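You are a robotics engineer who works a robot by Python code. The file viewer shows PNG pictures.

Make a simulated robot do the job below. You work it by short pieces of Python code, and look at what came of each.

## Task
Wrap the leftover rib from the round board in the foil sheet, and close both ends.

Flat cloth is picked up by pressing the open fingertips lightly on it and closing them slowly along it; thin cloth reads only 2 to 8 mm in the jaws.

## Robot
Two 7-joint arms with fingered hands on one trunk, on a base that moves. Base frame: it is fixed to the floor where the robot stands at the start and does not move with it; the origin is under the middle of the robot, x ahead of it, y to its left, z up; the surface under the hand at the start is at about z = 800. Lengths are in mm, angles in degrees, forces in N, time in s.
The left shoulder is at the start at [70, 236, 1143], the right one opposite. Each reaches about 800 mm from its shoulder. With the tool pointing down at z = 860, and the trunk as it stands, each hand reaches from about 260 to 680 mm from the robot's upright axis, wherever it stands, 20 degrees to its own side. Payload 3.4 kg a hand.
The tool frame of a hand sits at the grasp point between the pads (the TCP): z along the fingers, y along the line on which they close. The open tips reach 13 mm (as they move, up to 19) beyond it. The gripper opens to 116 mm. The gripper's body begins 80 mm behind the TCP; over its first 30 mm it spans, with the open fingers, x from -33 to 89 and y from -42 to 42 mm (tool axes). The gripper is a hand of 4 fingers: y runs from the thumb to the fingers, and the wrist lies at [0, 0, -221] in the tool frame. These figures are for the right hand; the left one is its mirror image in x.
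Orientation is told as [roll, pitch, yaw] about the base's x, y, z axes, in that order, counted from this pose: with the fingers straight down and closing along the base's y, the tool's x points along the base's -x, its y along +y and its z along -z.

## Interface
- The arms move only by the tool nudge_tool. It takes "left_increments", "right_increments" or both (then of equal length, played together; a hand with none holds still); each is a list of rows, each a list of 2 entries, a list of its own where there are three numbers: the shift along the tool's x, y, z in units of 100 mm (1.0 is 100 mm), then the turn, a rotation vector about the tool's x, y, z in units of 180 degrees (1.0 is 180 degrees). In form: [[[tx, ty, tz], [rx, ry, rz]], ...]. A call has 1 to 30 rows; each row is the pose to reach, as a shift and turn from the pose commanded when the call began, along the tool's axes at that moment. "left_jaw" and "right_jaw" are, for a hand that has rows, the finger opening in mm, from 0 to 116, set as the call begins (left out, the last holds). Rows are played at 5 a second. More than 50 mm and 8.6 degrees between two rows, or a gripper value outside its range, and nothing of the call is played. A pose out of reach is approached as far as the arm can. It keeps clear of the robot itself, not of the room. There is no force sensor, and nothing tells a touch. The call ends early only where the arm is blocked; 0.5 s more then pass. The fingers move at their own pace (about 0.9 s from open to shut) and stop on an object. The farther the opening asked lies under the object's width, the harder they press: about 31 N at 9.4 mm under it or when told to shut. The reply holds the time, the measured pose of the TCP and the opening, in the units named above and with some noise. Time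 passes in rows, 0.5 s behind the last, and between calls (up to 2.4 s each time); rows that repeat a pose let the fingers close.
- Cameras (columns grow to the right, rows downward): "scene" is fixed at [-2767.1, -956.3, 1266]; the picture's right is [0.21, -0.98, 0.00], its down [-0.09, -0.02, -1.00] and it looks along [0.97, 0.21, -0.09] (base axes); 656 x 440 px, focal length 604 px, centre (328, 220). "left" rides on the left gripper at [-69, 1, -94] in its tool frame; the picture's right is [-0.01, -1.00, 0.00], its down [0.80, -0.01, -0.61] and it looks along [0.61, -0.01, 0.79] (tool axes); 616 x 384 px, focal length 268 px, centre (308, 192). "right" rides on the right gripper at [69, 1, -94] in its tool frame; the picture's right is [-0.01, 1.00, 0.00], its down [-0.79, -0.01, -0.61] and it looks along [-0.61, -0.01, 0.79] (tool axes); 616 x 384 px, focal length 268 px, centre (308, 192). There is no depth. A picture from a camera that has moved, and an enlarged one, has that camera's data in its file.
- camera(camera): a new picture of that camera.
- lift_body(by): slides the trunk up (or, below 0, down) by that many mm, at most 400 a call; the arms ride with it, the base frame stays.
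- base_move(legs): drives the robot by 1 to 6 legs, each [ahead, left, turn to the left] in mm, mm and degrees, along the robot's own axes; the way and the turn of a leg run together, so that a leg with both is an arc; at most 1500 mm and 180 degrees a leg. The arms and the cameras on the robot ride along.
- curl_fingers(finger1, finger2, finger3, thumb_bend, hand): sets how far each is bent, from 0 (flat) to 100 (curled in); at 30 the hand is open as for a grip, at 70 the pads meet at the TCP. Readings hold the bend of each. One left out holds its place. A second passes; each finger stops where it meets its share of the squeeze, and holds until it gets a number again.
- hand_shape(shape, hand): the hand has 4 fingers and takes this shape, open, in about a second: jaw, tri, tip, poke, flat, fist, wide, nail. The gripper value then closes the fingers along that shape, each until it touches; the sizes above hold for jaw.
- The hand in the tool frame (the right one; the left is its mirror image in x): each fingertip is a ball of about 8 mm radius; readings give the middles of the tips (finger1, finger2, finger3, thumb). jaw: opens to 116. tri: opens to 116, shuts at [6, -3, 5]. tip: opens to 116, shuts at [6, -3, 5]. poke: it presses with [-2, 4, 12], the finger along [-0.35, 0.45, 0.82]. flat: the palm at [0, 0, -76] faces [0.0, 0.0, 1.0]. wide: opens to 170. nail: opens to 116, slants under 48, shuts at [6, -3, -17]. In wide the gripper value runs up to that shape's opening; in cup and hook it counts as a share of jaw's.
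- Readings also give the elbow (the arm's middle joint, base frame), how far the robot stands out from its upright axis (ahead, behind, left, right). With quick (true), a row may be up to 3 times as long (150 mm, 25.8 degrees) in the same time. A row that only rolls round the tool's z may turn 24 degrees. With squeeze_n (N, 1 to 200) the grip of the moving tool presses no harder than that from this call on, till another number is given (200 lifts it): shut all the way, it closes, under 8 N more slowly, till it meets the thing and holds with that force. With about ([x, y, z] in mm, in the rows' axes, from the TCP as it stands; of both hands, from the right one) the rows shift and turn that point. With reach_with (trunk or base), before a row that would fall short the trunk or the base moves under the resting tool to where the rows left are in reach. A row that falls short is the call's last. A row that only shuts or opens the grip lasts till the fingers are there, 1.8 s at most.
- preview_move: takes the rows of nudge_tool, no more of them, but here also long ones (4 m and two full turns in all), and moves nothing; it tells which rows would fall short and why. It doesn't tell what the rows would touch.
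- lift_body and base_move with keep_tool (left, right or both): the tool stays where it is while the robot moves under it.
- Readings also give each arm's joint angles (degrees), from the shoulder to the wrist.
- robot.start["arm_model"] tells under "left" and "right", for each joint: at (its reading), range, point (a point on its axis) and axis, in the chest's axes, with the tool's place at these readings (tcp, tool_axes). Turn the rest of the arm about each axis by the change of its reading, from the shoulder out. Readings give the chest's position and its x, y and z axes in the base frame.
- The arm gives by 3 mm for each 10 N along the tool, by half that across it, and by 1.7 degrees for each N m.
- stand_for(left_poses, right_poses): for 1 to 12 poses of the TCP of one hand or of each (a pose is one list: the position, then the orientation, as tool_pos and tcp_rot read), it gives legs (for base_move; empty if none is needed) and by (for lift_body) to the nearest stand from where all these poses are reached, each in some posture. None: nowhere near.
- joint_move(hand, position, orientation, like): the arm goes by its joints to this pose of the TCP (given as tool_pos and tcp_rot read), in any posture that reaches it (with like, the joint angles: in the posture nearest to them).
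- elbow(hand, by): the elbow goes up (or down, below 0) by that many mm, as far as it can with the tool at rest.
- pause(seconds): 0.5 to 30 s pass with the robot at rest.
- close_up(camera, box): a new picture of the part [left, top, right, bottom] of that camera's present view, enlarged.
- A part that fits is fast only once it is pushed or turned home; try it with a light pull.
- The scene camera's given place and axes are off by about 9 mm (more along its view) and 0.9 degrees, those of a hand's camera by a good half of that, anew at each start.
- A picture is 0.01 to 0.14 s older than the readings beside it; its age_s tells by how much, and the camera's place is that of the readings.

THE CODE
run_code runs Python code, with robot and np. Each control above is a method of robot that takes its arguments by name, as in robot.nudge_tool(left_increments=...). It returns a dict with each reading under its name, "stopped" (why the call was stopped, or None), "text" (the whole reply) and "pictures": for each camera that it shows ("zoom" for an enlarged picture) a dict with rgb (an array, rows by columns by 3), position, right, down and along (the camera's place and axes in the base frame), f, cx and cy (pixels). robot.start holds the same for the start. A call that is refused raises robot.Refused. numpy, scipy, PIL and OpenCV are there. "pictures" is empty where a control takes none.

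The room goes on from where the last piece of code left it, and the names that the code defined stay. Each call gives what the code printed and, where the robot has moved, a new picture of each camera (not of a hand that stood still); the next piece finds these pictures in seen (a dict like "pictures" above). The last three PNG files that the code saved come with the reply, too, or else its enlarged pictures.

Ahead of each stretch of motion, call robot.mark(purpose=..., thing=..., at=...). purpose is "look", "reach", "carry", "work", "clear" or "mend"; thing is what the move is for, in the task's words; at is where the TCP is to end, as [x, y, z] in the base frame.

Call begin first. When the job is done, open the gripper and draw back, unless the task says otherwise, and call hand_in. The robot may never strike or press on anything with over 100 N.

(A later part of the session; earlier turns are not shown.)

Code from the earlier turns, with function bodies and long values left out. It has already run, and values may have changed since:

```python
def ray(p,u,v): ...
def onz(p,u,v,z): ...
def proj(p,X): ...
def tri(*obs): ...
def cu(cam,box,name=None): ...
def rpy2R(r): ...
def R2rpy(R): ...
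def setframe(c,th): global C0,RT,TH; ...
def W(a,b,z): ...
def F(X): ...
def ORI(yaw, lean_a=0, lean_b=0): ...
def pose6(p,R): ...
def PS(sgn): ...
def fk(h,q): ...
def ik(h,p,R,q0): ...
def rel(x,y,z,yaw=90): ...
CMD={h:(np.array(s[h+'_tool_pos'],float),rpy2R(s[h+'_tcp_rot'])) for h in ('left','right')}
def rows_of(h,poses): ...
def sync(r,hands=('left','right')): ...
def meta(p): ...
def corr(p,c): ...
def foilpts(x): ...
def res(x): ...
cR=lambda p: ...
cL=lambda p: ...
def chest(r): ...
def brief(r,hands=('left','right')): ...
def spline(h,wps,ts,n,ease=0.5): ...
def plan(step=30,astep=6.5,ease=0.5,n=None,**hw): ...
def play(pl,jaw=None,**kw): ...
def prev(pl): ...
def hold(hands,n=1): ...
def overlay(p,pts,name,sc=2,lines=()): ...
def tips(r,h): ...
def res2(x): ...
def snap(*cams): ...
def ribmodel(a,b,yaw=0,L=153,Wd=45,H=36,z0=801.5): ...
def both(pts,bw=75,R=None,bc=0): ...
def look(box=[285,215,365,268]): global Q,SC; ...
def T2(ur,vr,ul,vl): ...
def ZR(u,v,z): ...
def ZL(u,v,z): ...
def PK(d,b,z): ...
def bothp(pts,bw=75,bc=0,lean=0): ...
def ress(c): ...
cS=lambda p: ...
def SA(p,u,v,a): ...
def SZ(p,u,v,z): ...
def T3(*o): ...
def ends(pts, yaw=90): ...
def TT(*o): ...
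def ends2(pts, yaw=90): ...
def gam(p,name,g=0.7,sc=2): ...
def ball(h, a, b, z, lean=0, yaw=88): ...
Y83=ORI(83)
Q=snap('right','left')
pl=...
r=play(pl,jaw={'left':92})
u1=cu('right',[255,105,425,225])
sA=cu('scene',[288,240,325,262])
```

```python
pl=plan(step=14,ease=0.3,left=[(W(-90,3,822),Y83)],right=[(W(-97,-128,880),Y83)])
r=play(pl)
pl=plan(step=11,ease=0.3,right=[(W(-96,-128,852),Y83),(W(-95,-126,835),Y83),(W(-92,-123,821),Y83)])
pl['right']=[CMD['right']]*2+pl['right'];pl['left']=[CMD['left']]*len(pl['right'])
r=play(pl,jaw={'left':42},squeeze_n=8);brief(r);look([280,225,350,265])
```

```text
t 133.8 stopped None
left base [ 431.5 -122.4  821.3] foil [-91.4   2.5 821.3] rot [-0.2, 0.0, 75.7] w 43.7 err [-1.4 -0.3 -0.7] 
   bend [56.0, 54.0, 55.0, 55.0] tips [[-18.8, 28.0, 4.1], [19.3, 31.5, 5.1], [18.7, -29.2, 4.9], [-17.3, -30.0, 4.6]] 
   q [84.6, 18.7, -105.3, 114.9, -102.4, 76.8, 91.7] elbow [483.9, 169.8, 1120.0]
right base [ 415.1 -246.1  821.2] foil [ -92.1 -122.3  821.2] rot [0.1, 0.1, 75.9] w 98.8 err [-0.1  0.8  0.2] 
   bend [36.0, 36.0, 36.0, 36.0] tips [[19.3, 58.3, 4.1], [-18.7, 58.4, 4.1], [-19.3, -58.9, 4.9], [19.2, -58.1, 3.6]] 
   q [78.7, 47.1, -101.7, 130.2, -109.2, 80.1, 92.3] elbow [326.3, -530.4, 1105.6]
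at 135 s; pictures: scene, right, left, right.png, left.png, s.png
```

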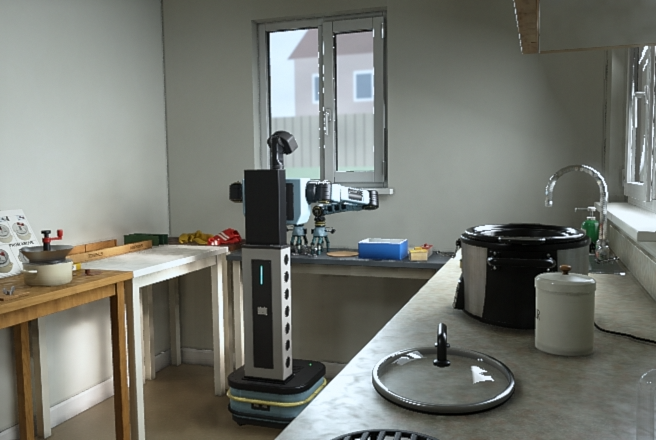

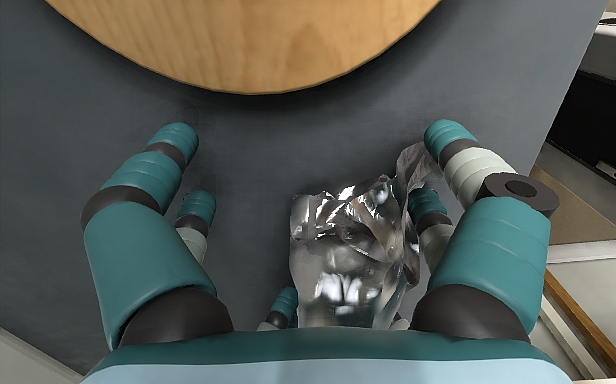

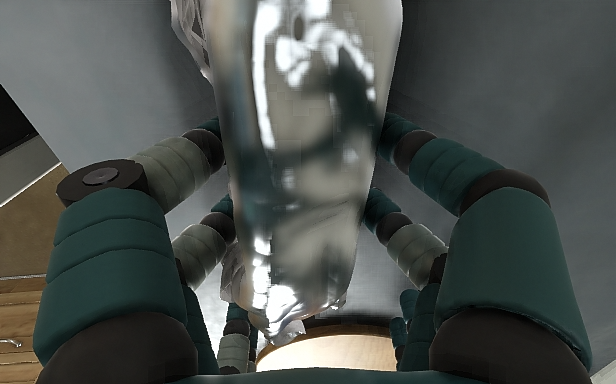

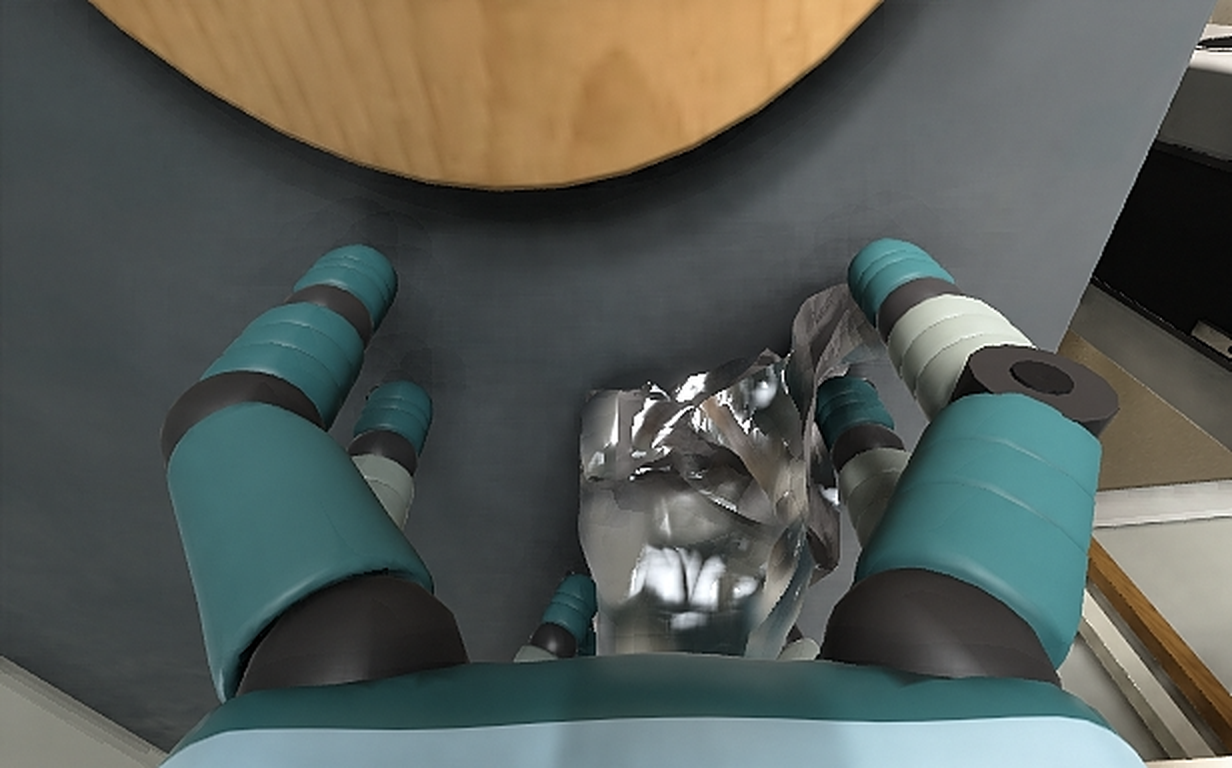

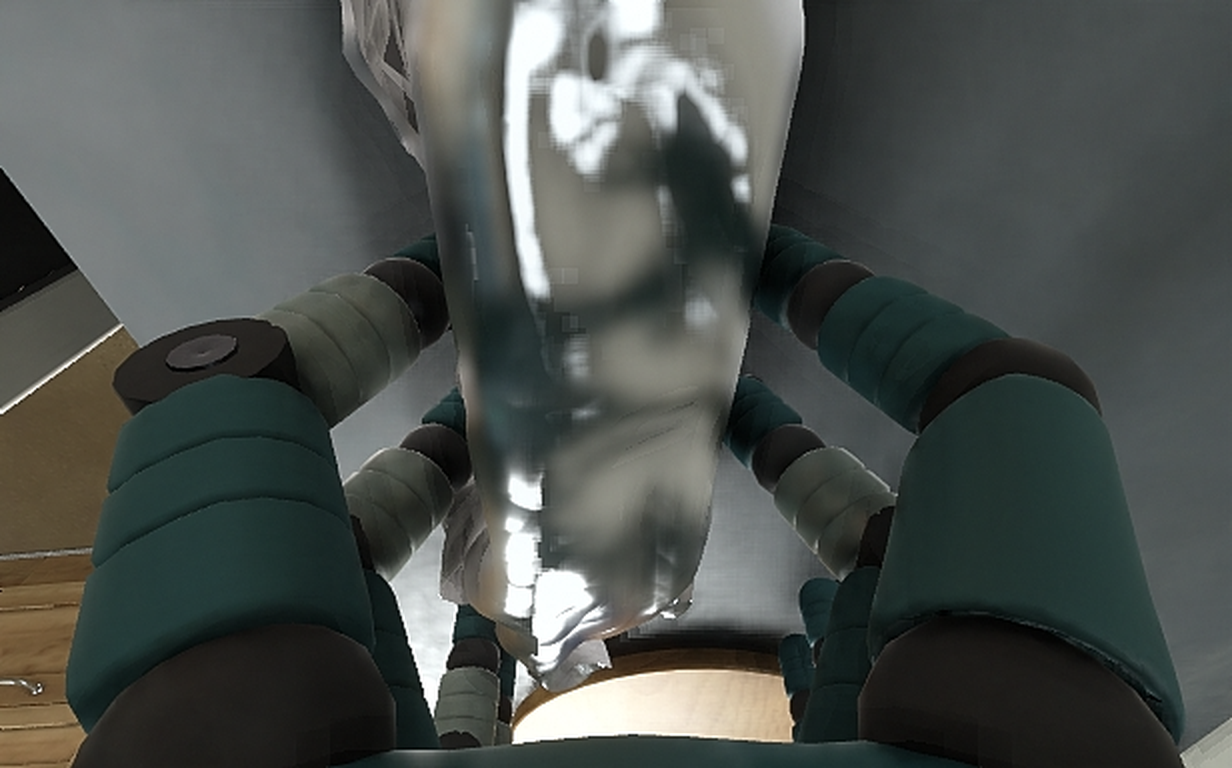

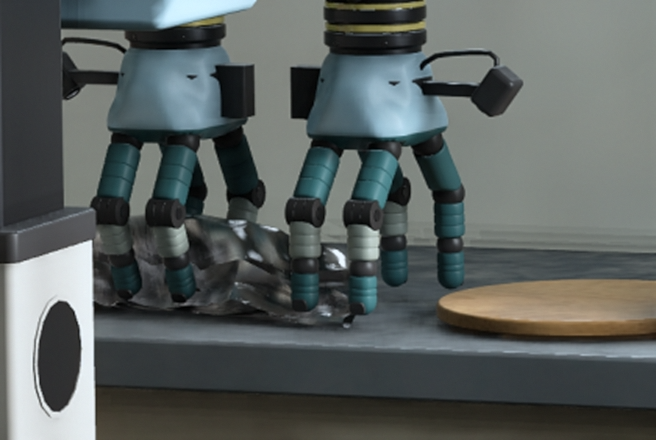

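```python
pl=plan(n=3,ease=0.3,right=[(W(-103,-112,821.5),Y83)])
pl['right']+=[pl['right'][-1]]*4
r=play(pl,jaw=0,squeeze_n=10);brief(r);look([280,225,350,265])
```

```text
t 139.2 stopped None
left base [ 432.  -123.   821.7] foil [-90.8   2.  821.7] rot [-0.1, 0.0, 75.7] w 43.7 err [-0.9 -0.9 -0.3] 
   bend [56.0, 54.0, 55.0, 55.0] tips [[-18.8, 28.0, 4.1], [19.3, 31.5, 5.1], [18.7, -29.2, 4.9], [-17.3, -30.0, 4.6]] 
   q [85.5, 18.3, -105.9, 114.8, -101.7, 76.1, 91.9] elbow [483.8, 168.3, 1123.1]
right base [ 406.2 -232.6  821.3] foil [-102.7 -110.   821.3] rot [0.0, -0.1, 75.9] w 44.8 err [ 0.6  2.  -0.2] 
   bend [55.0, 53.0, 51.0, 56.0] tips [[19.0, 30.1, 5.1], [-19.0, 33.1, 4.3], [-19.2, -36.5, 4.9], [18.9, -28.1, 5.0]] 
   q [80.4, 44.8, -103.6, 131.6, -109.0, 79.7, 96.0] elbow [335.0, -523.9, 1108.7]
at 140 s; pictures: scene, right, right.png, left.png, s.png
```

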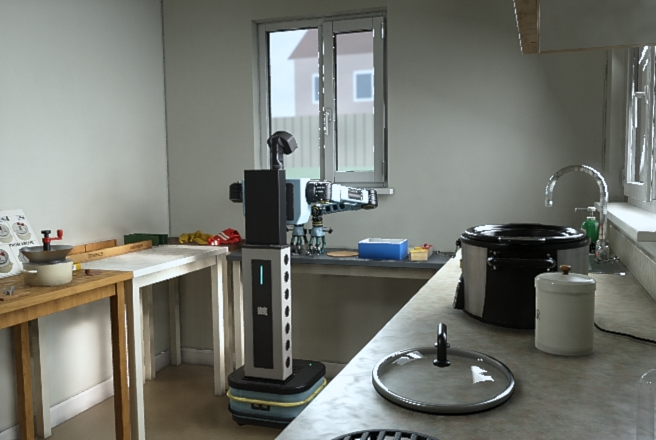

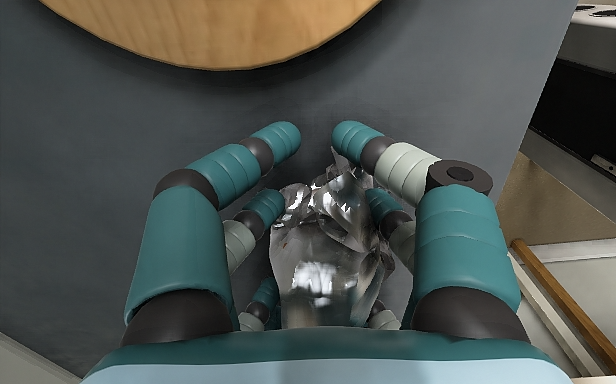

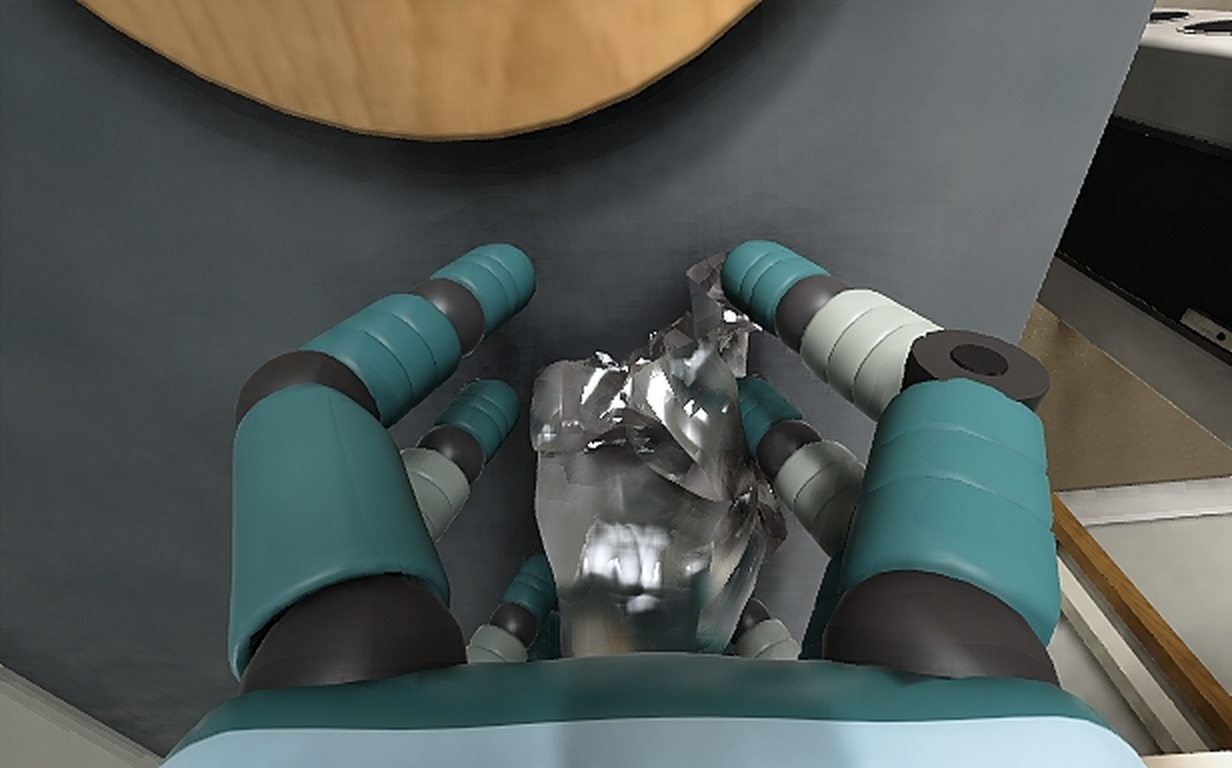

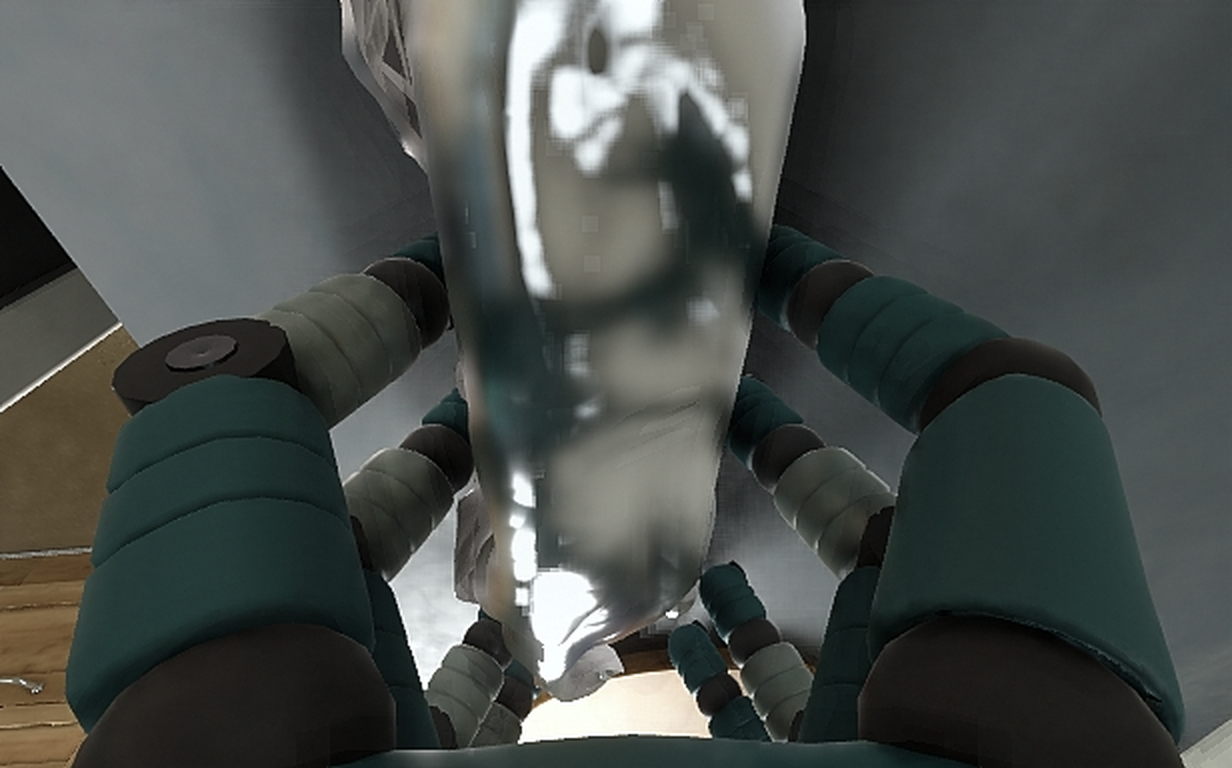

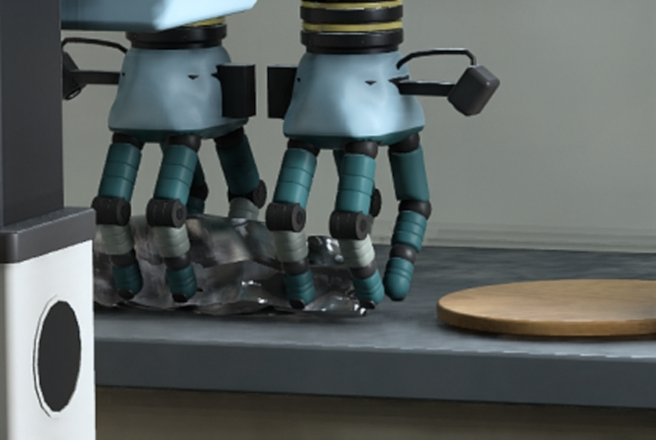

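```python
r=robot.pause(seconds=1.5);brief(r,('right',));look([280,225,350,265])
```

```text
t 144.2 stopped None
right base [ 406.4 -232.7  821.2] foil [-102.5 -110.1  821.2] rot [0.0, 0.0, 75.8] w 0.0 err [ 0.8  1.9 -0.3] 
   bend [70.0, 61.0, 77.0, 70.0] tips [[19.5, 8.0, 7.2], [-19.4, 21.2, 4.2], [-18.0, 4.7, 1.7], [18.8, -4.2, 5.3]] 
   q [80.4, 44.8, -103.6, 131.5, -109.1, 79.7, 96.0] elbow [335.0, -523.9, 1108.7]
at 145 s; pictures: scene, right, right.png, left.png, s.png
```

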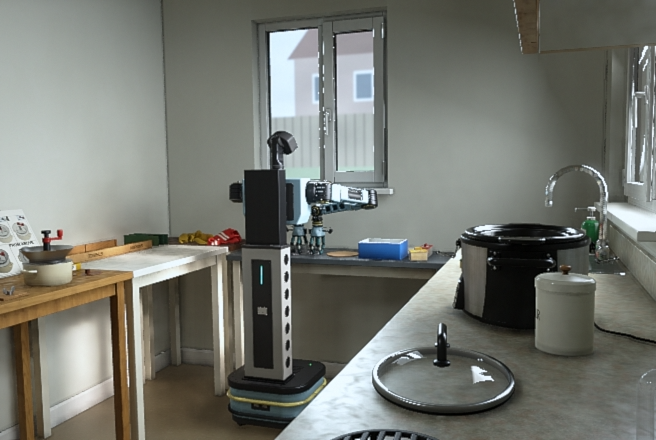

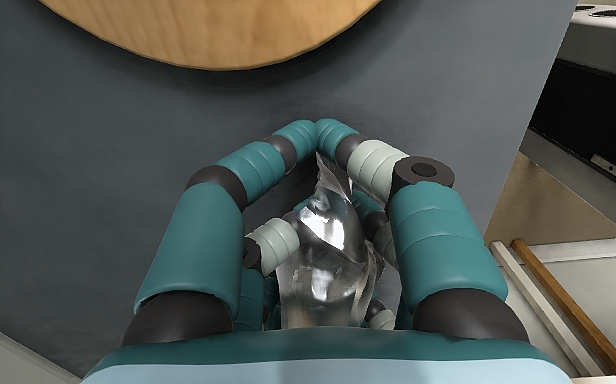

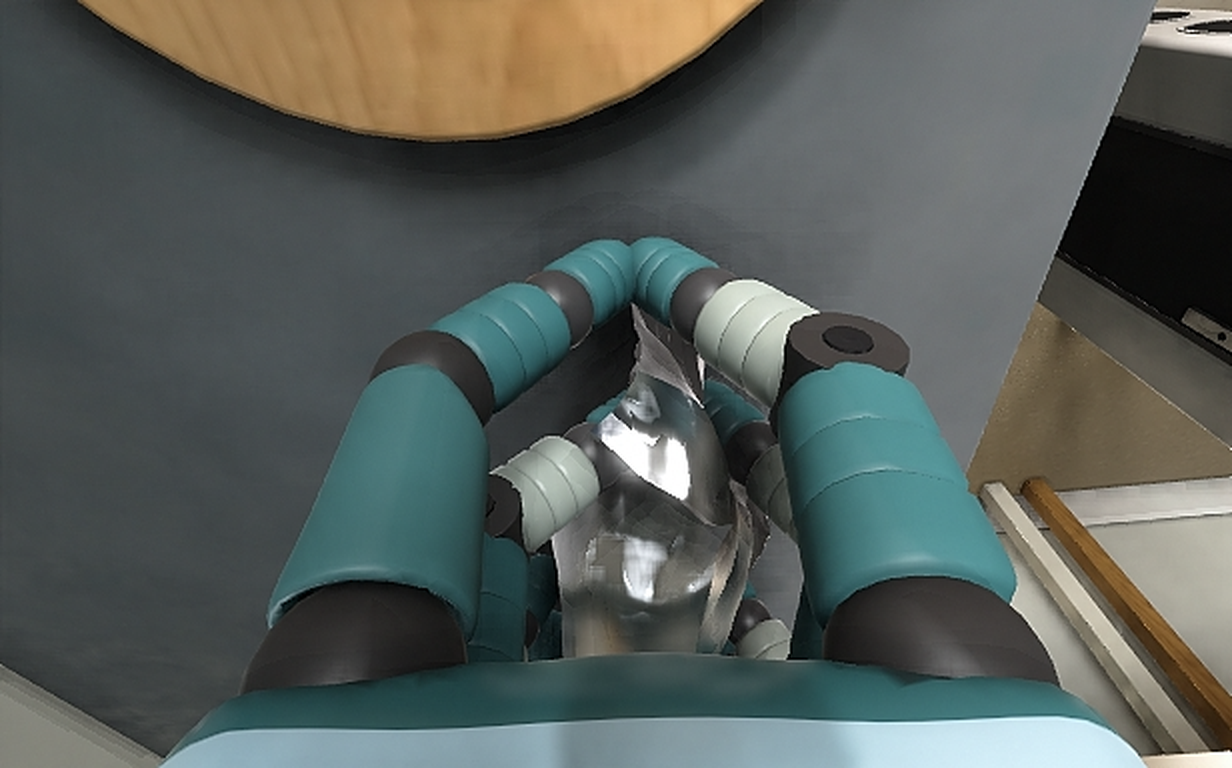

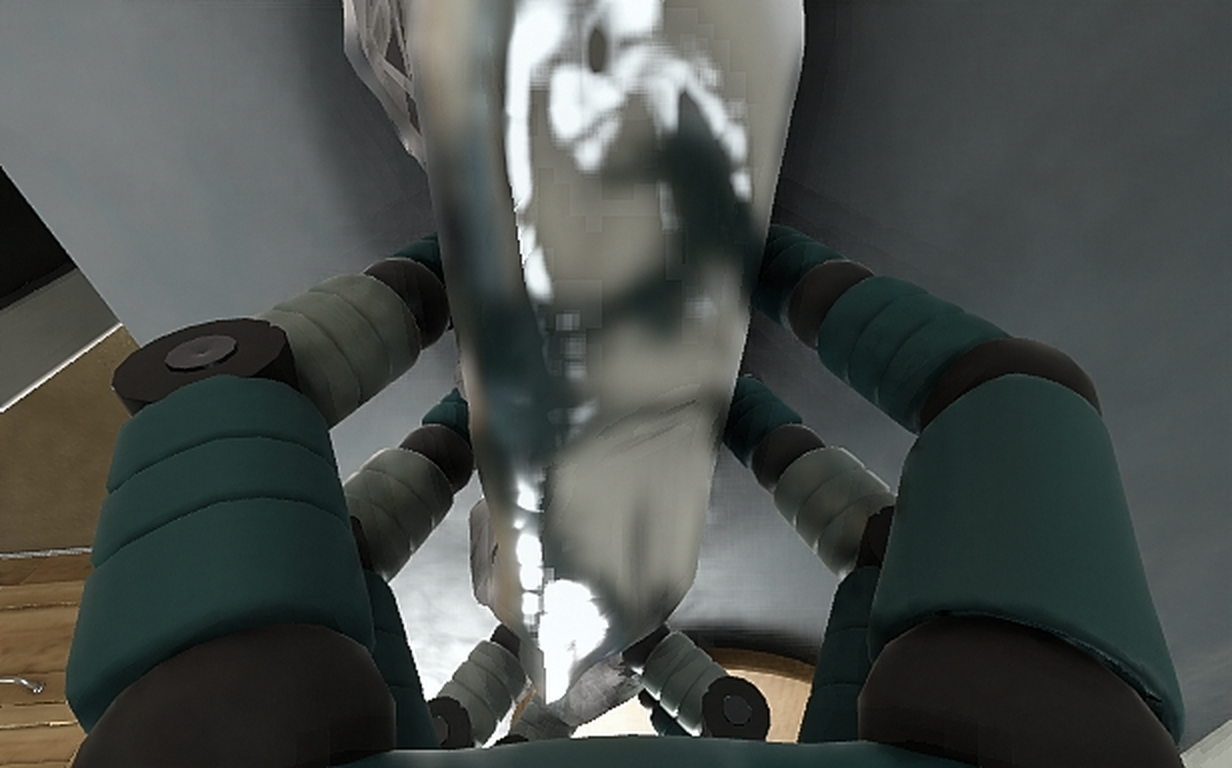

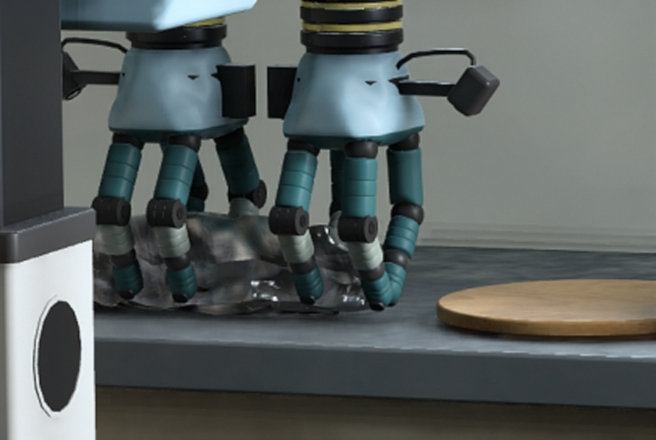

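```python
pl=plan(step=14,ease=0.3,right=[(W(-106,-119,835),Y83),(W(-108,-124,872),Y83)])
pl['right']=[CMD['right']]*2+pl['right']
r=play(pl,jaw=60);brief(r,('right',));look([280,225,350,265])
u1=cu('right',[245,115,405,250]);gam(u1,'left.png',0.6)
```

```text
t 150.5 stopped None
right base [ 397.  -246.7  872.3] foil [-110.  -125.1  872.3] rot [0.0, 0.0, 75.8] w 59.6 err [-2.2 -0.9  0.3] 
   bend [49.0, 50.0, 50.0, 50.0] tips [[19.1, 38.3, 4.8], [-18.8, 37.6, 4.8], [-19.5, -38.2, 5.0], [18.2, -37.9, 5.2]] 
   q [85.2, 49.3, -98.2, 137.3, -101.0, 84.3, 95.4] elbow [322.6, -537.1, 1131.7]
at 152 s; pictures: scene, right, right.png, s.png, left.png
```

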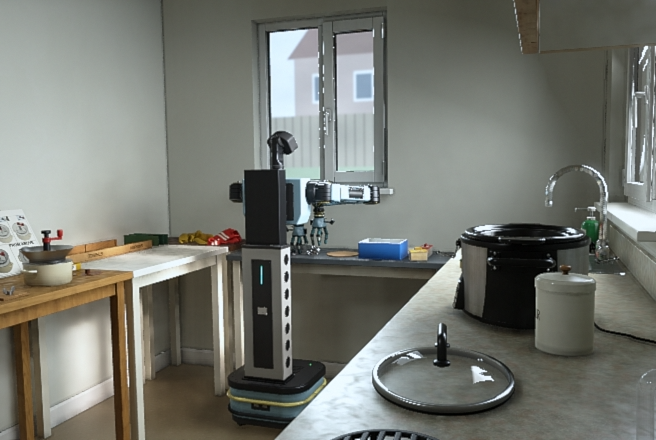

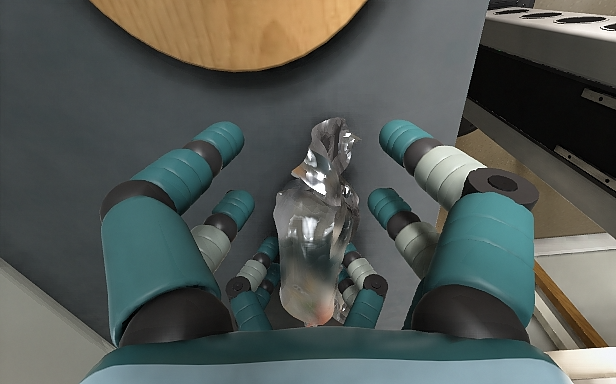

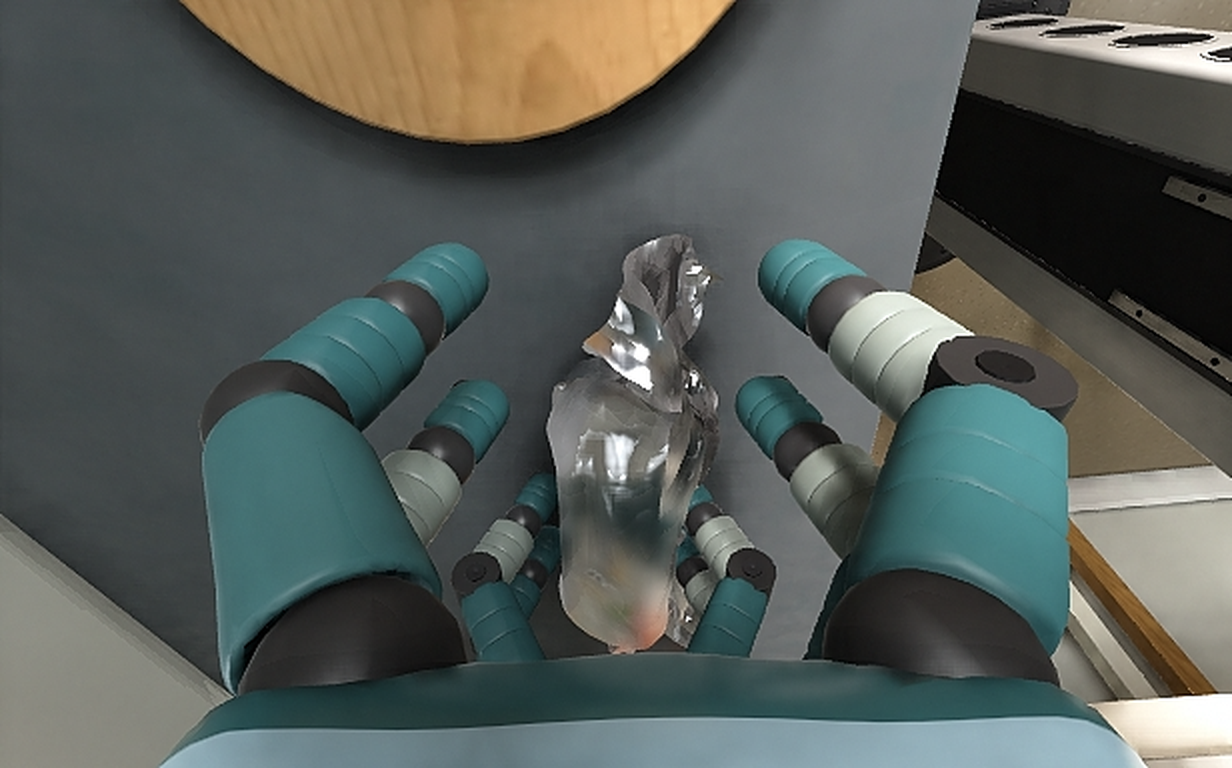

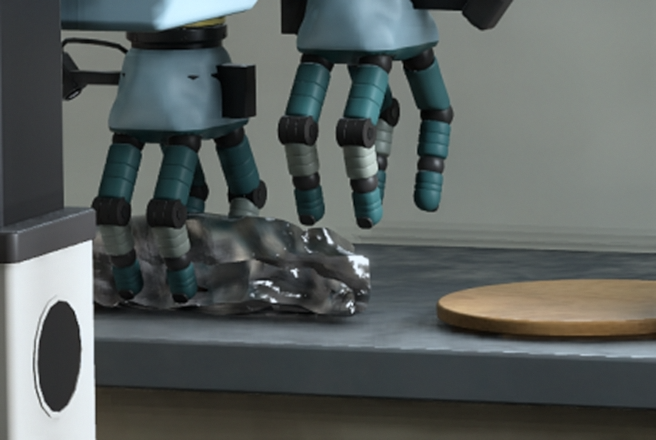

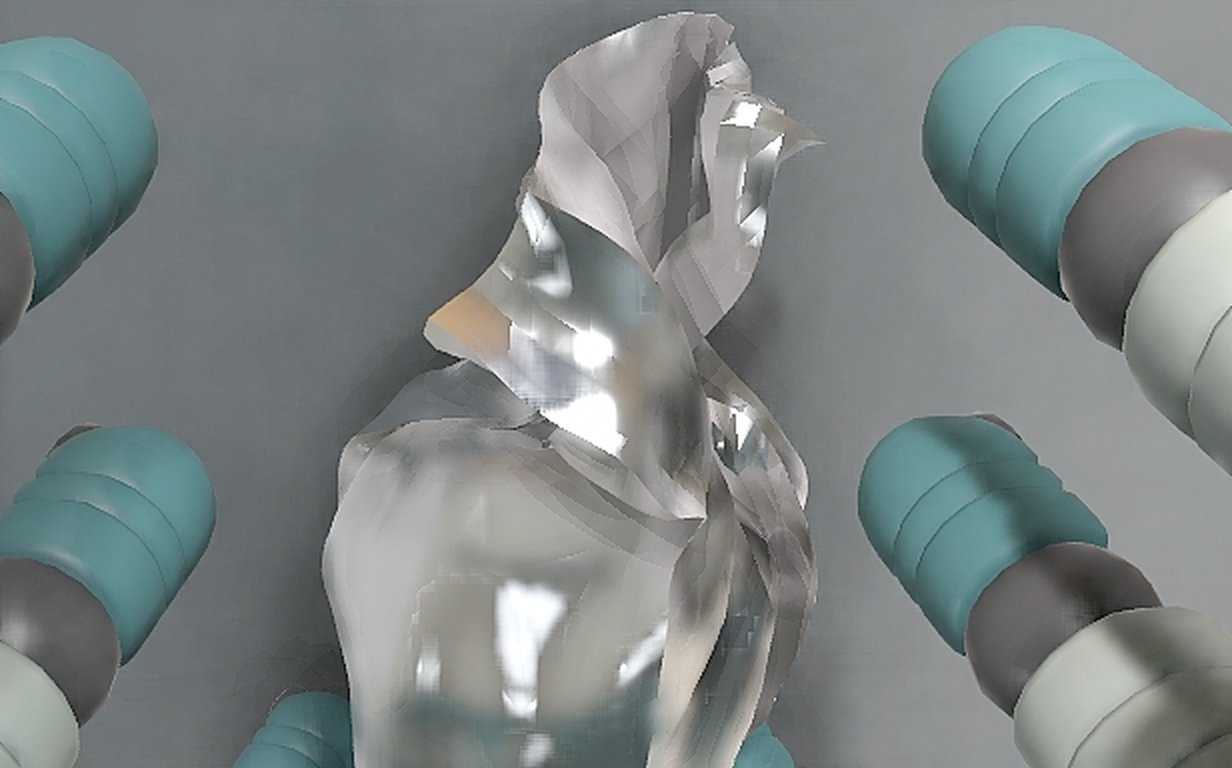

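```python
pl=plan(step=9,ease=0.3,right=[ball('right',-112,-104,862,0,83),ball('right',-112,-101,842,0,83),ball('right',-112,-97,820,0,83)])
pl['right']=[CMD['right']]*2+pl['right']
r=play(pl,jaw=6);brief(r,('right',));look([280,225,350,265])
```

```text
t 157.2 stopped None
right base [ 393.3 -236.8  824. ] foil [-114.9 -115.8  824. ] rot [0.1, 0.0, 75.9] w 4.5 err [-0.6  0.2 -1. ] 
   bend [68.0, 68.0, 68.0, 69.0] tips [[19.3, 11.5, 3.3], [-18.8, 10.8, 5.1], [-19.2, -11.3, 5.7], [19.9, -10.4, 5.0]] 
   q [79.4, 46.4, -103.1, 134.5, -110.1, 80.7, 97.3] elbow [329.9, -529.7, 1104.0]
at 158 s; pictures: scene, right, right.png, left.png, s.png
```

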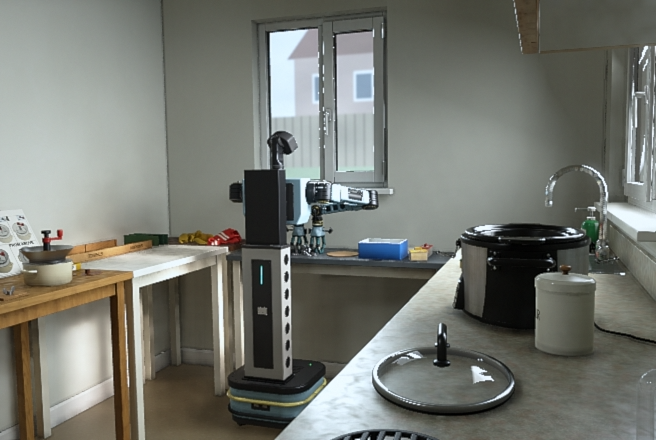

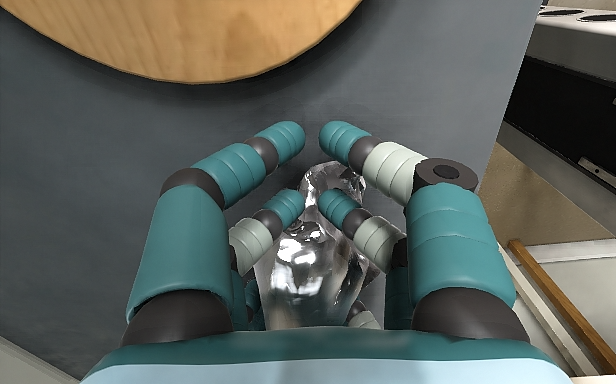

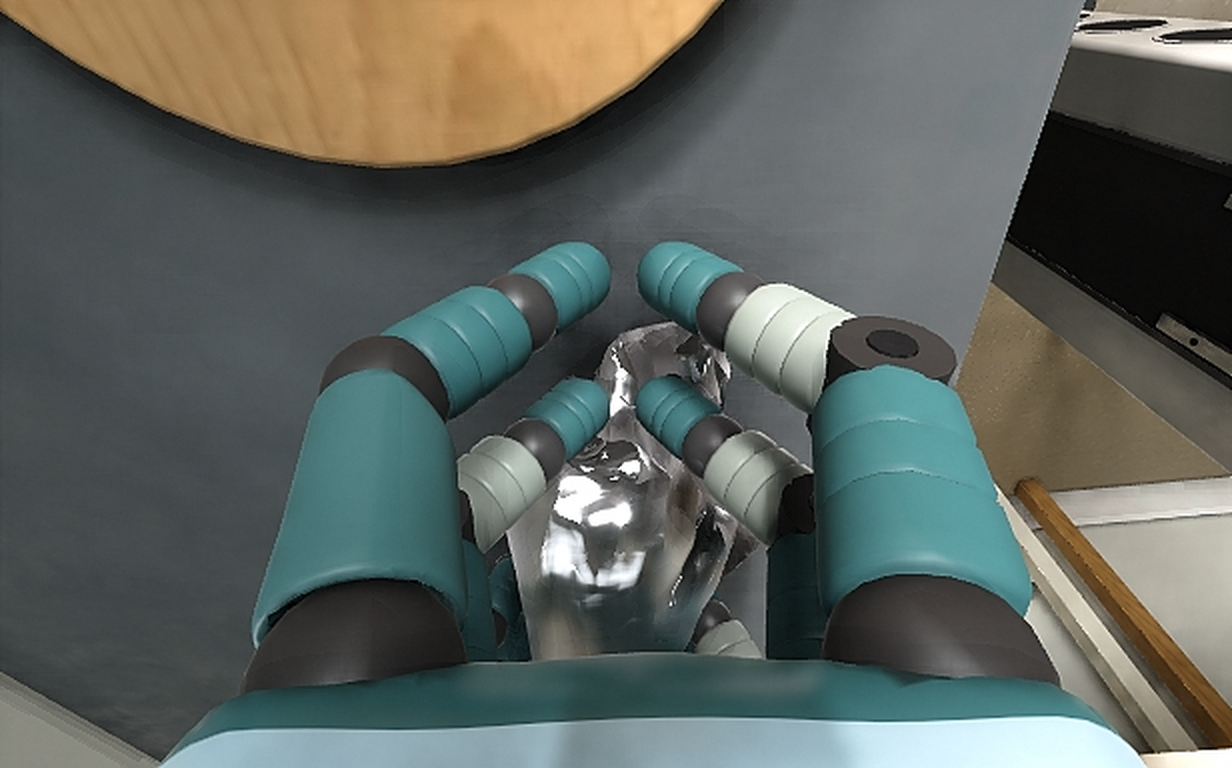

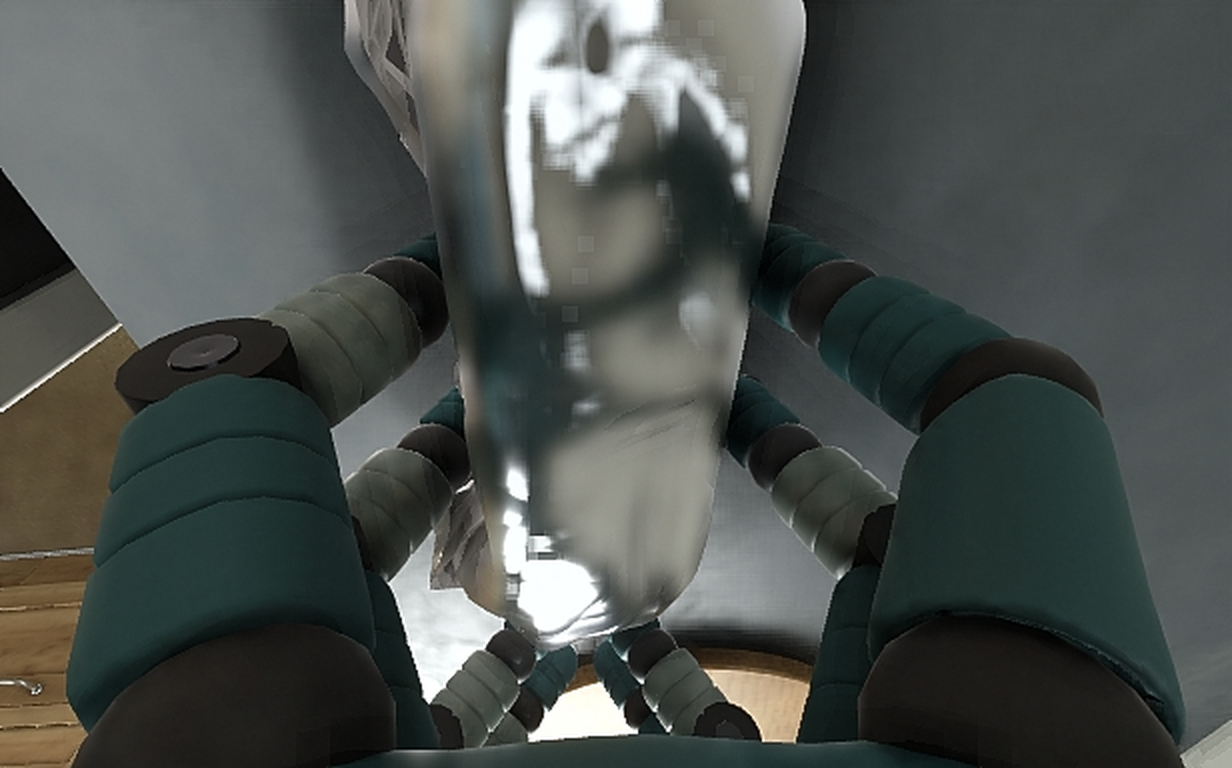

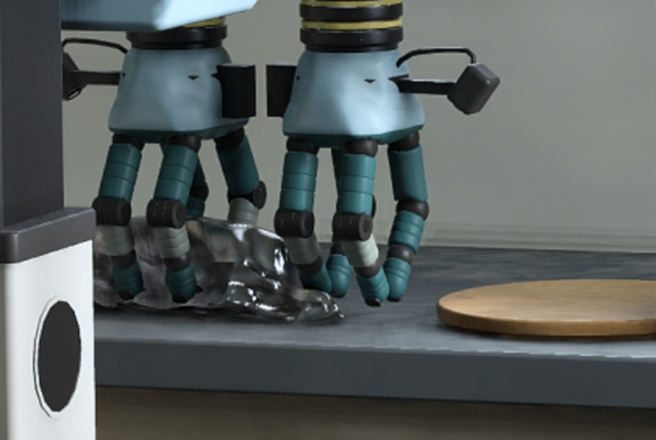

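```python
robot.mark(purpose='clear',thing='wrapped rib',at=W(-108,-160,895).tolist())
pl=plan(n=5,ease=0.3,left=[(W(-91,4,890),Y83)],right=[(W(-114,-124,882),Y83)])
pl['left']=[CMD['left']]*2+pl['left'];pl['right']=pl['right']+[(W(-113,-127,886),Y83),(W(-112,-131,889),Y83)]
r=play(pl,jaw={'left':100})
pl=plan(step=24,astep=6,ease=0.4,left=[(W(-88,80,905),ORI(84,lean_b=-18)),(W(-80,150,908),ORI(84,lean_b=-50))],right=[(W(-111,-146,895),ORI(84,lean_b=20)),(W(-108,-160,892),ORI(84,lean_b=50))])
print(len(pl['left']),prev(pl))
```

```text
9 every row is in reach
left fingertips at the last pose, as now bent (base frame): [[406.0, 42.0, 886.0], [399.0, 19.0, 915.0], [513.0, -3.0, 925.0], [520.0, 19.0, 895.0]]
right fingertips at the last pose, as now bent (base frame): [[381.0, -288.0, 876.0], [388.0, -265.0, 905.0], [409.0, -268.0, 902.0], [402.0, -292.0, 873.0]]
at 160 s; pictures: scene, right, left
```

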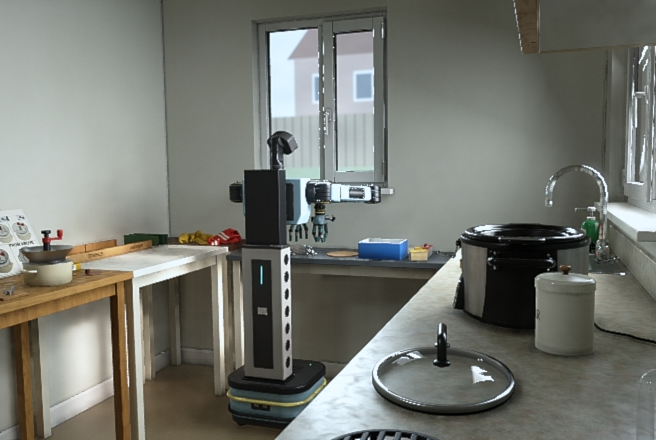

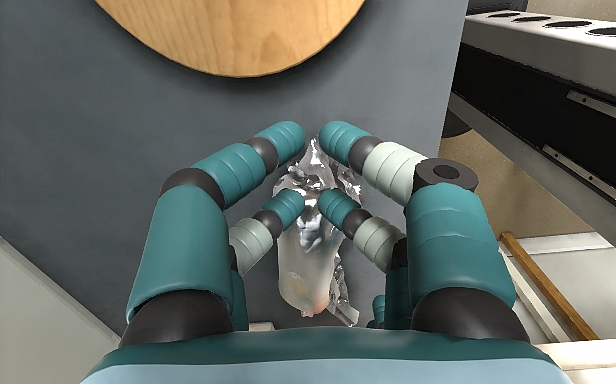

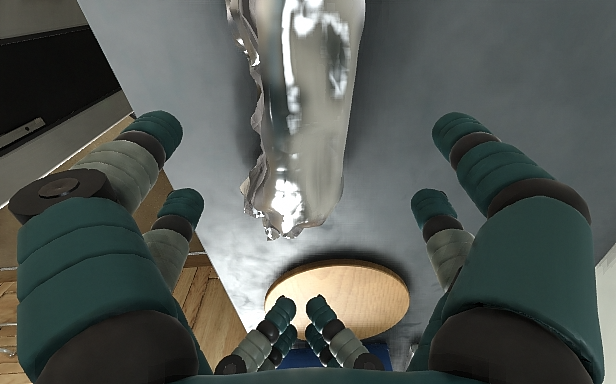

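```python
r=play(pl,jaw=116);brief(r);look([280,225,350,265])
```

```text
t 162.7 stopped None
left base [461.2  23.5 907.6] foil [-80.2 151.  907.6] rot [-7.7, 49.7, 73.1] w 115.0 err [-0.1  1.  -0.4] 
   bend [30.0, 30.0, 30.0, 30.0] tips [[-18.5, 66.2, 4.2], [19.2, 65.9, 3.4], [19.0, -65.8, 4.1], [-19.6, -64.9, 5.8]] 
   q [72.9, 87.6, -94.2, 131.5, -56.9, 44.9, 14.0] elbow [285.2, 407.4, 1138.4]
right base [ 394.6 -280.5  892.6] foil [-108.2 -159.   892.6] rot [7.2, -49.6, 73.6] w 115.9 err [-0.   1.1  0.6] 
   bend [30.0, 30.0, 30.0, 28.0] tips [[19.5, 66.3, 4.8], [-19.3, 66.5, 5.0], [-18.9, -65.9, 4.6], [18.1, -66.7, 4.4]] 
   q [69.9, 92.2, -95.9, 133.9, -56.5, 44.4, 20.6] elbow [128.2, -599.1, 1139.4]
at 163 s; pictures: scene, right, left, right.png, left.png, s.png
```

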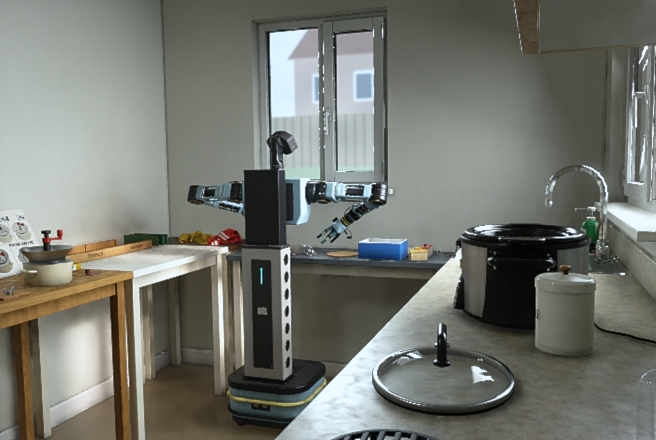

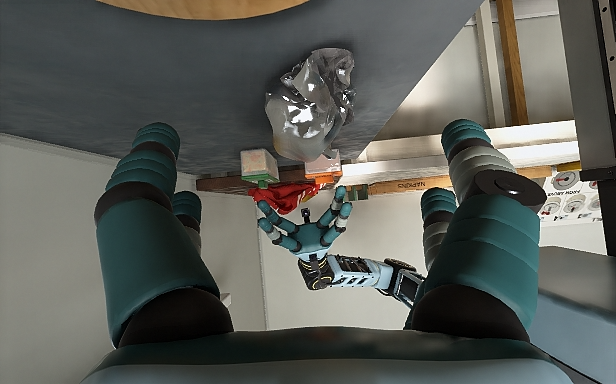

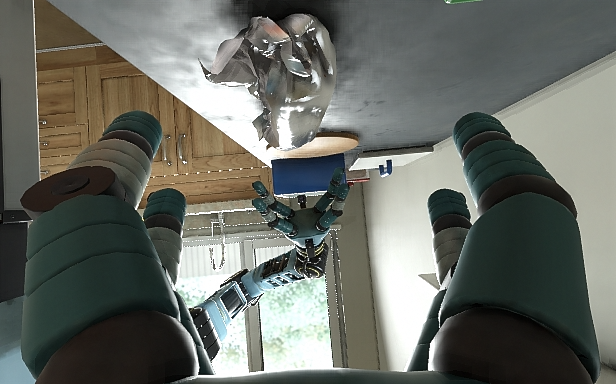

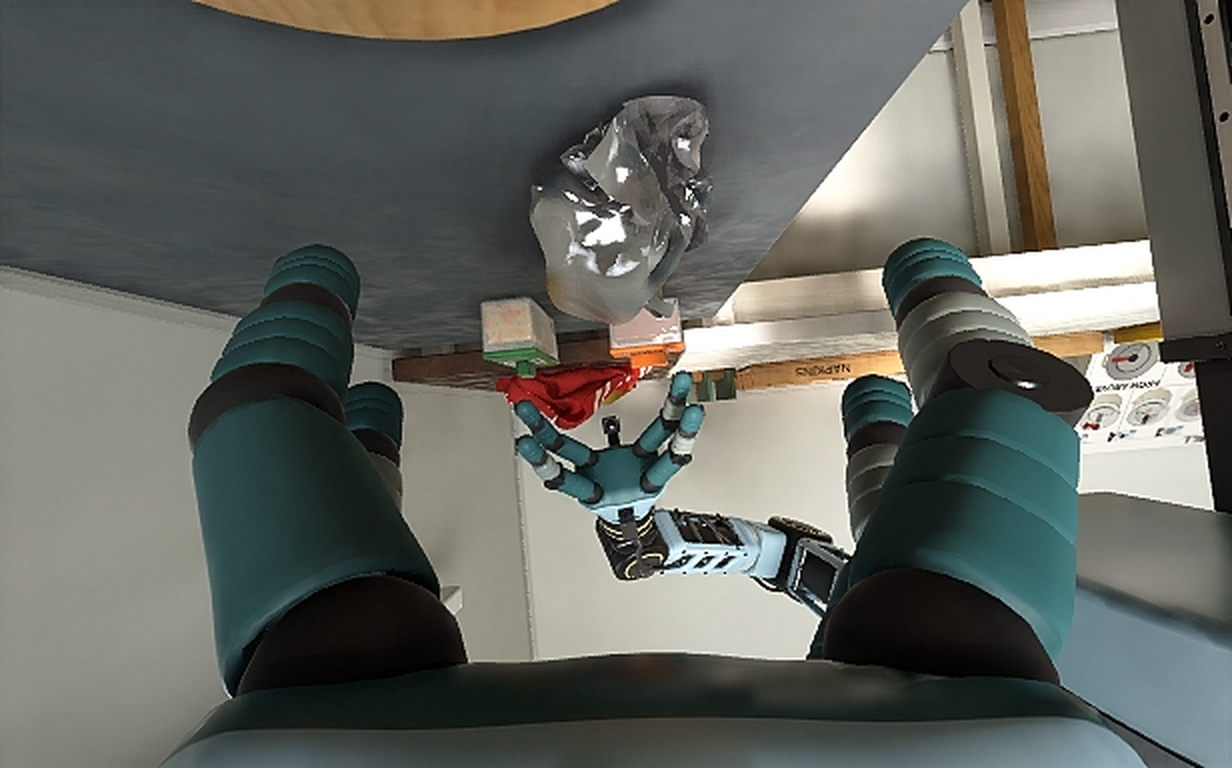

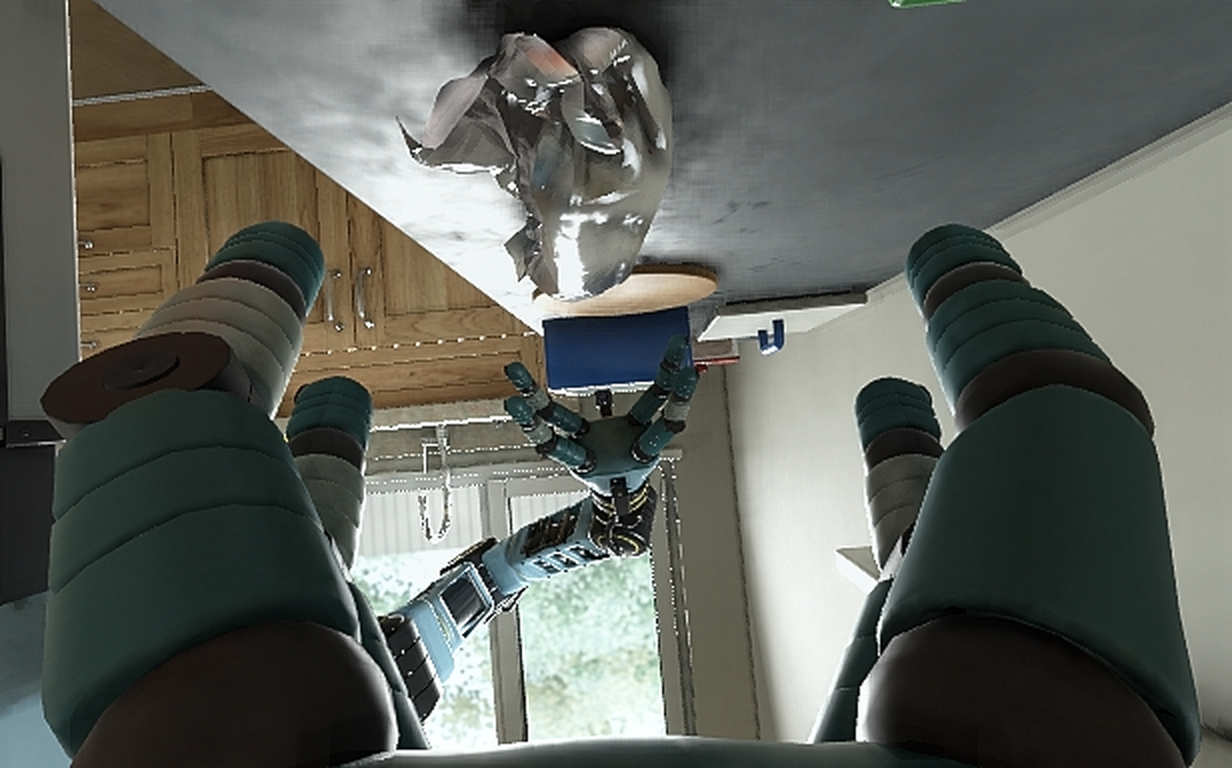

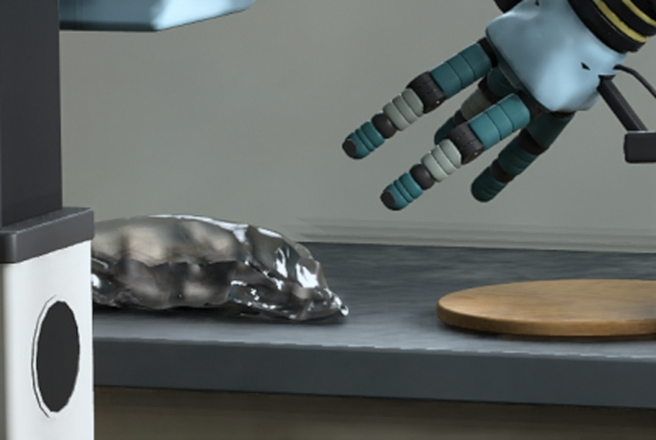

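```python
gam(cu('right',[235,20,385,190]),'a.png',0.6)
gam(cu('left',[180,0,360,180]),'b.png',0.6)
gam(cu('scene',[280,232,335,268]),'c.png',0.55)
```

```text
at 163 s; pictures: a.png, b.png, c.png
```

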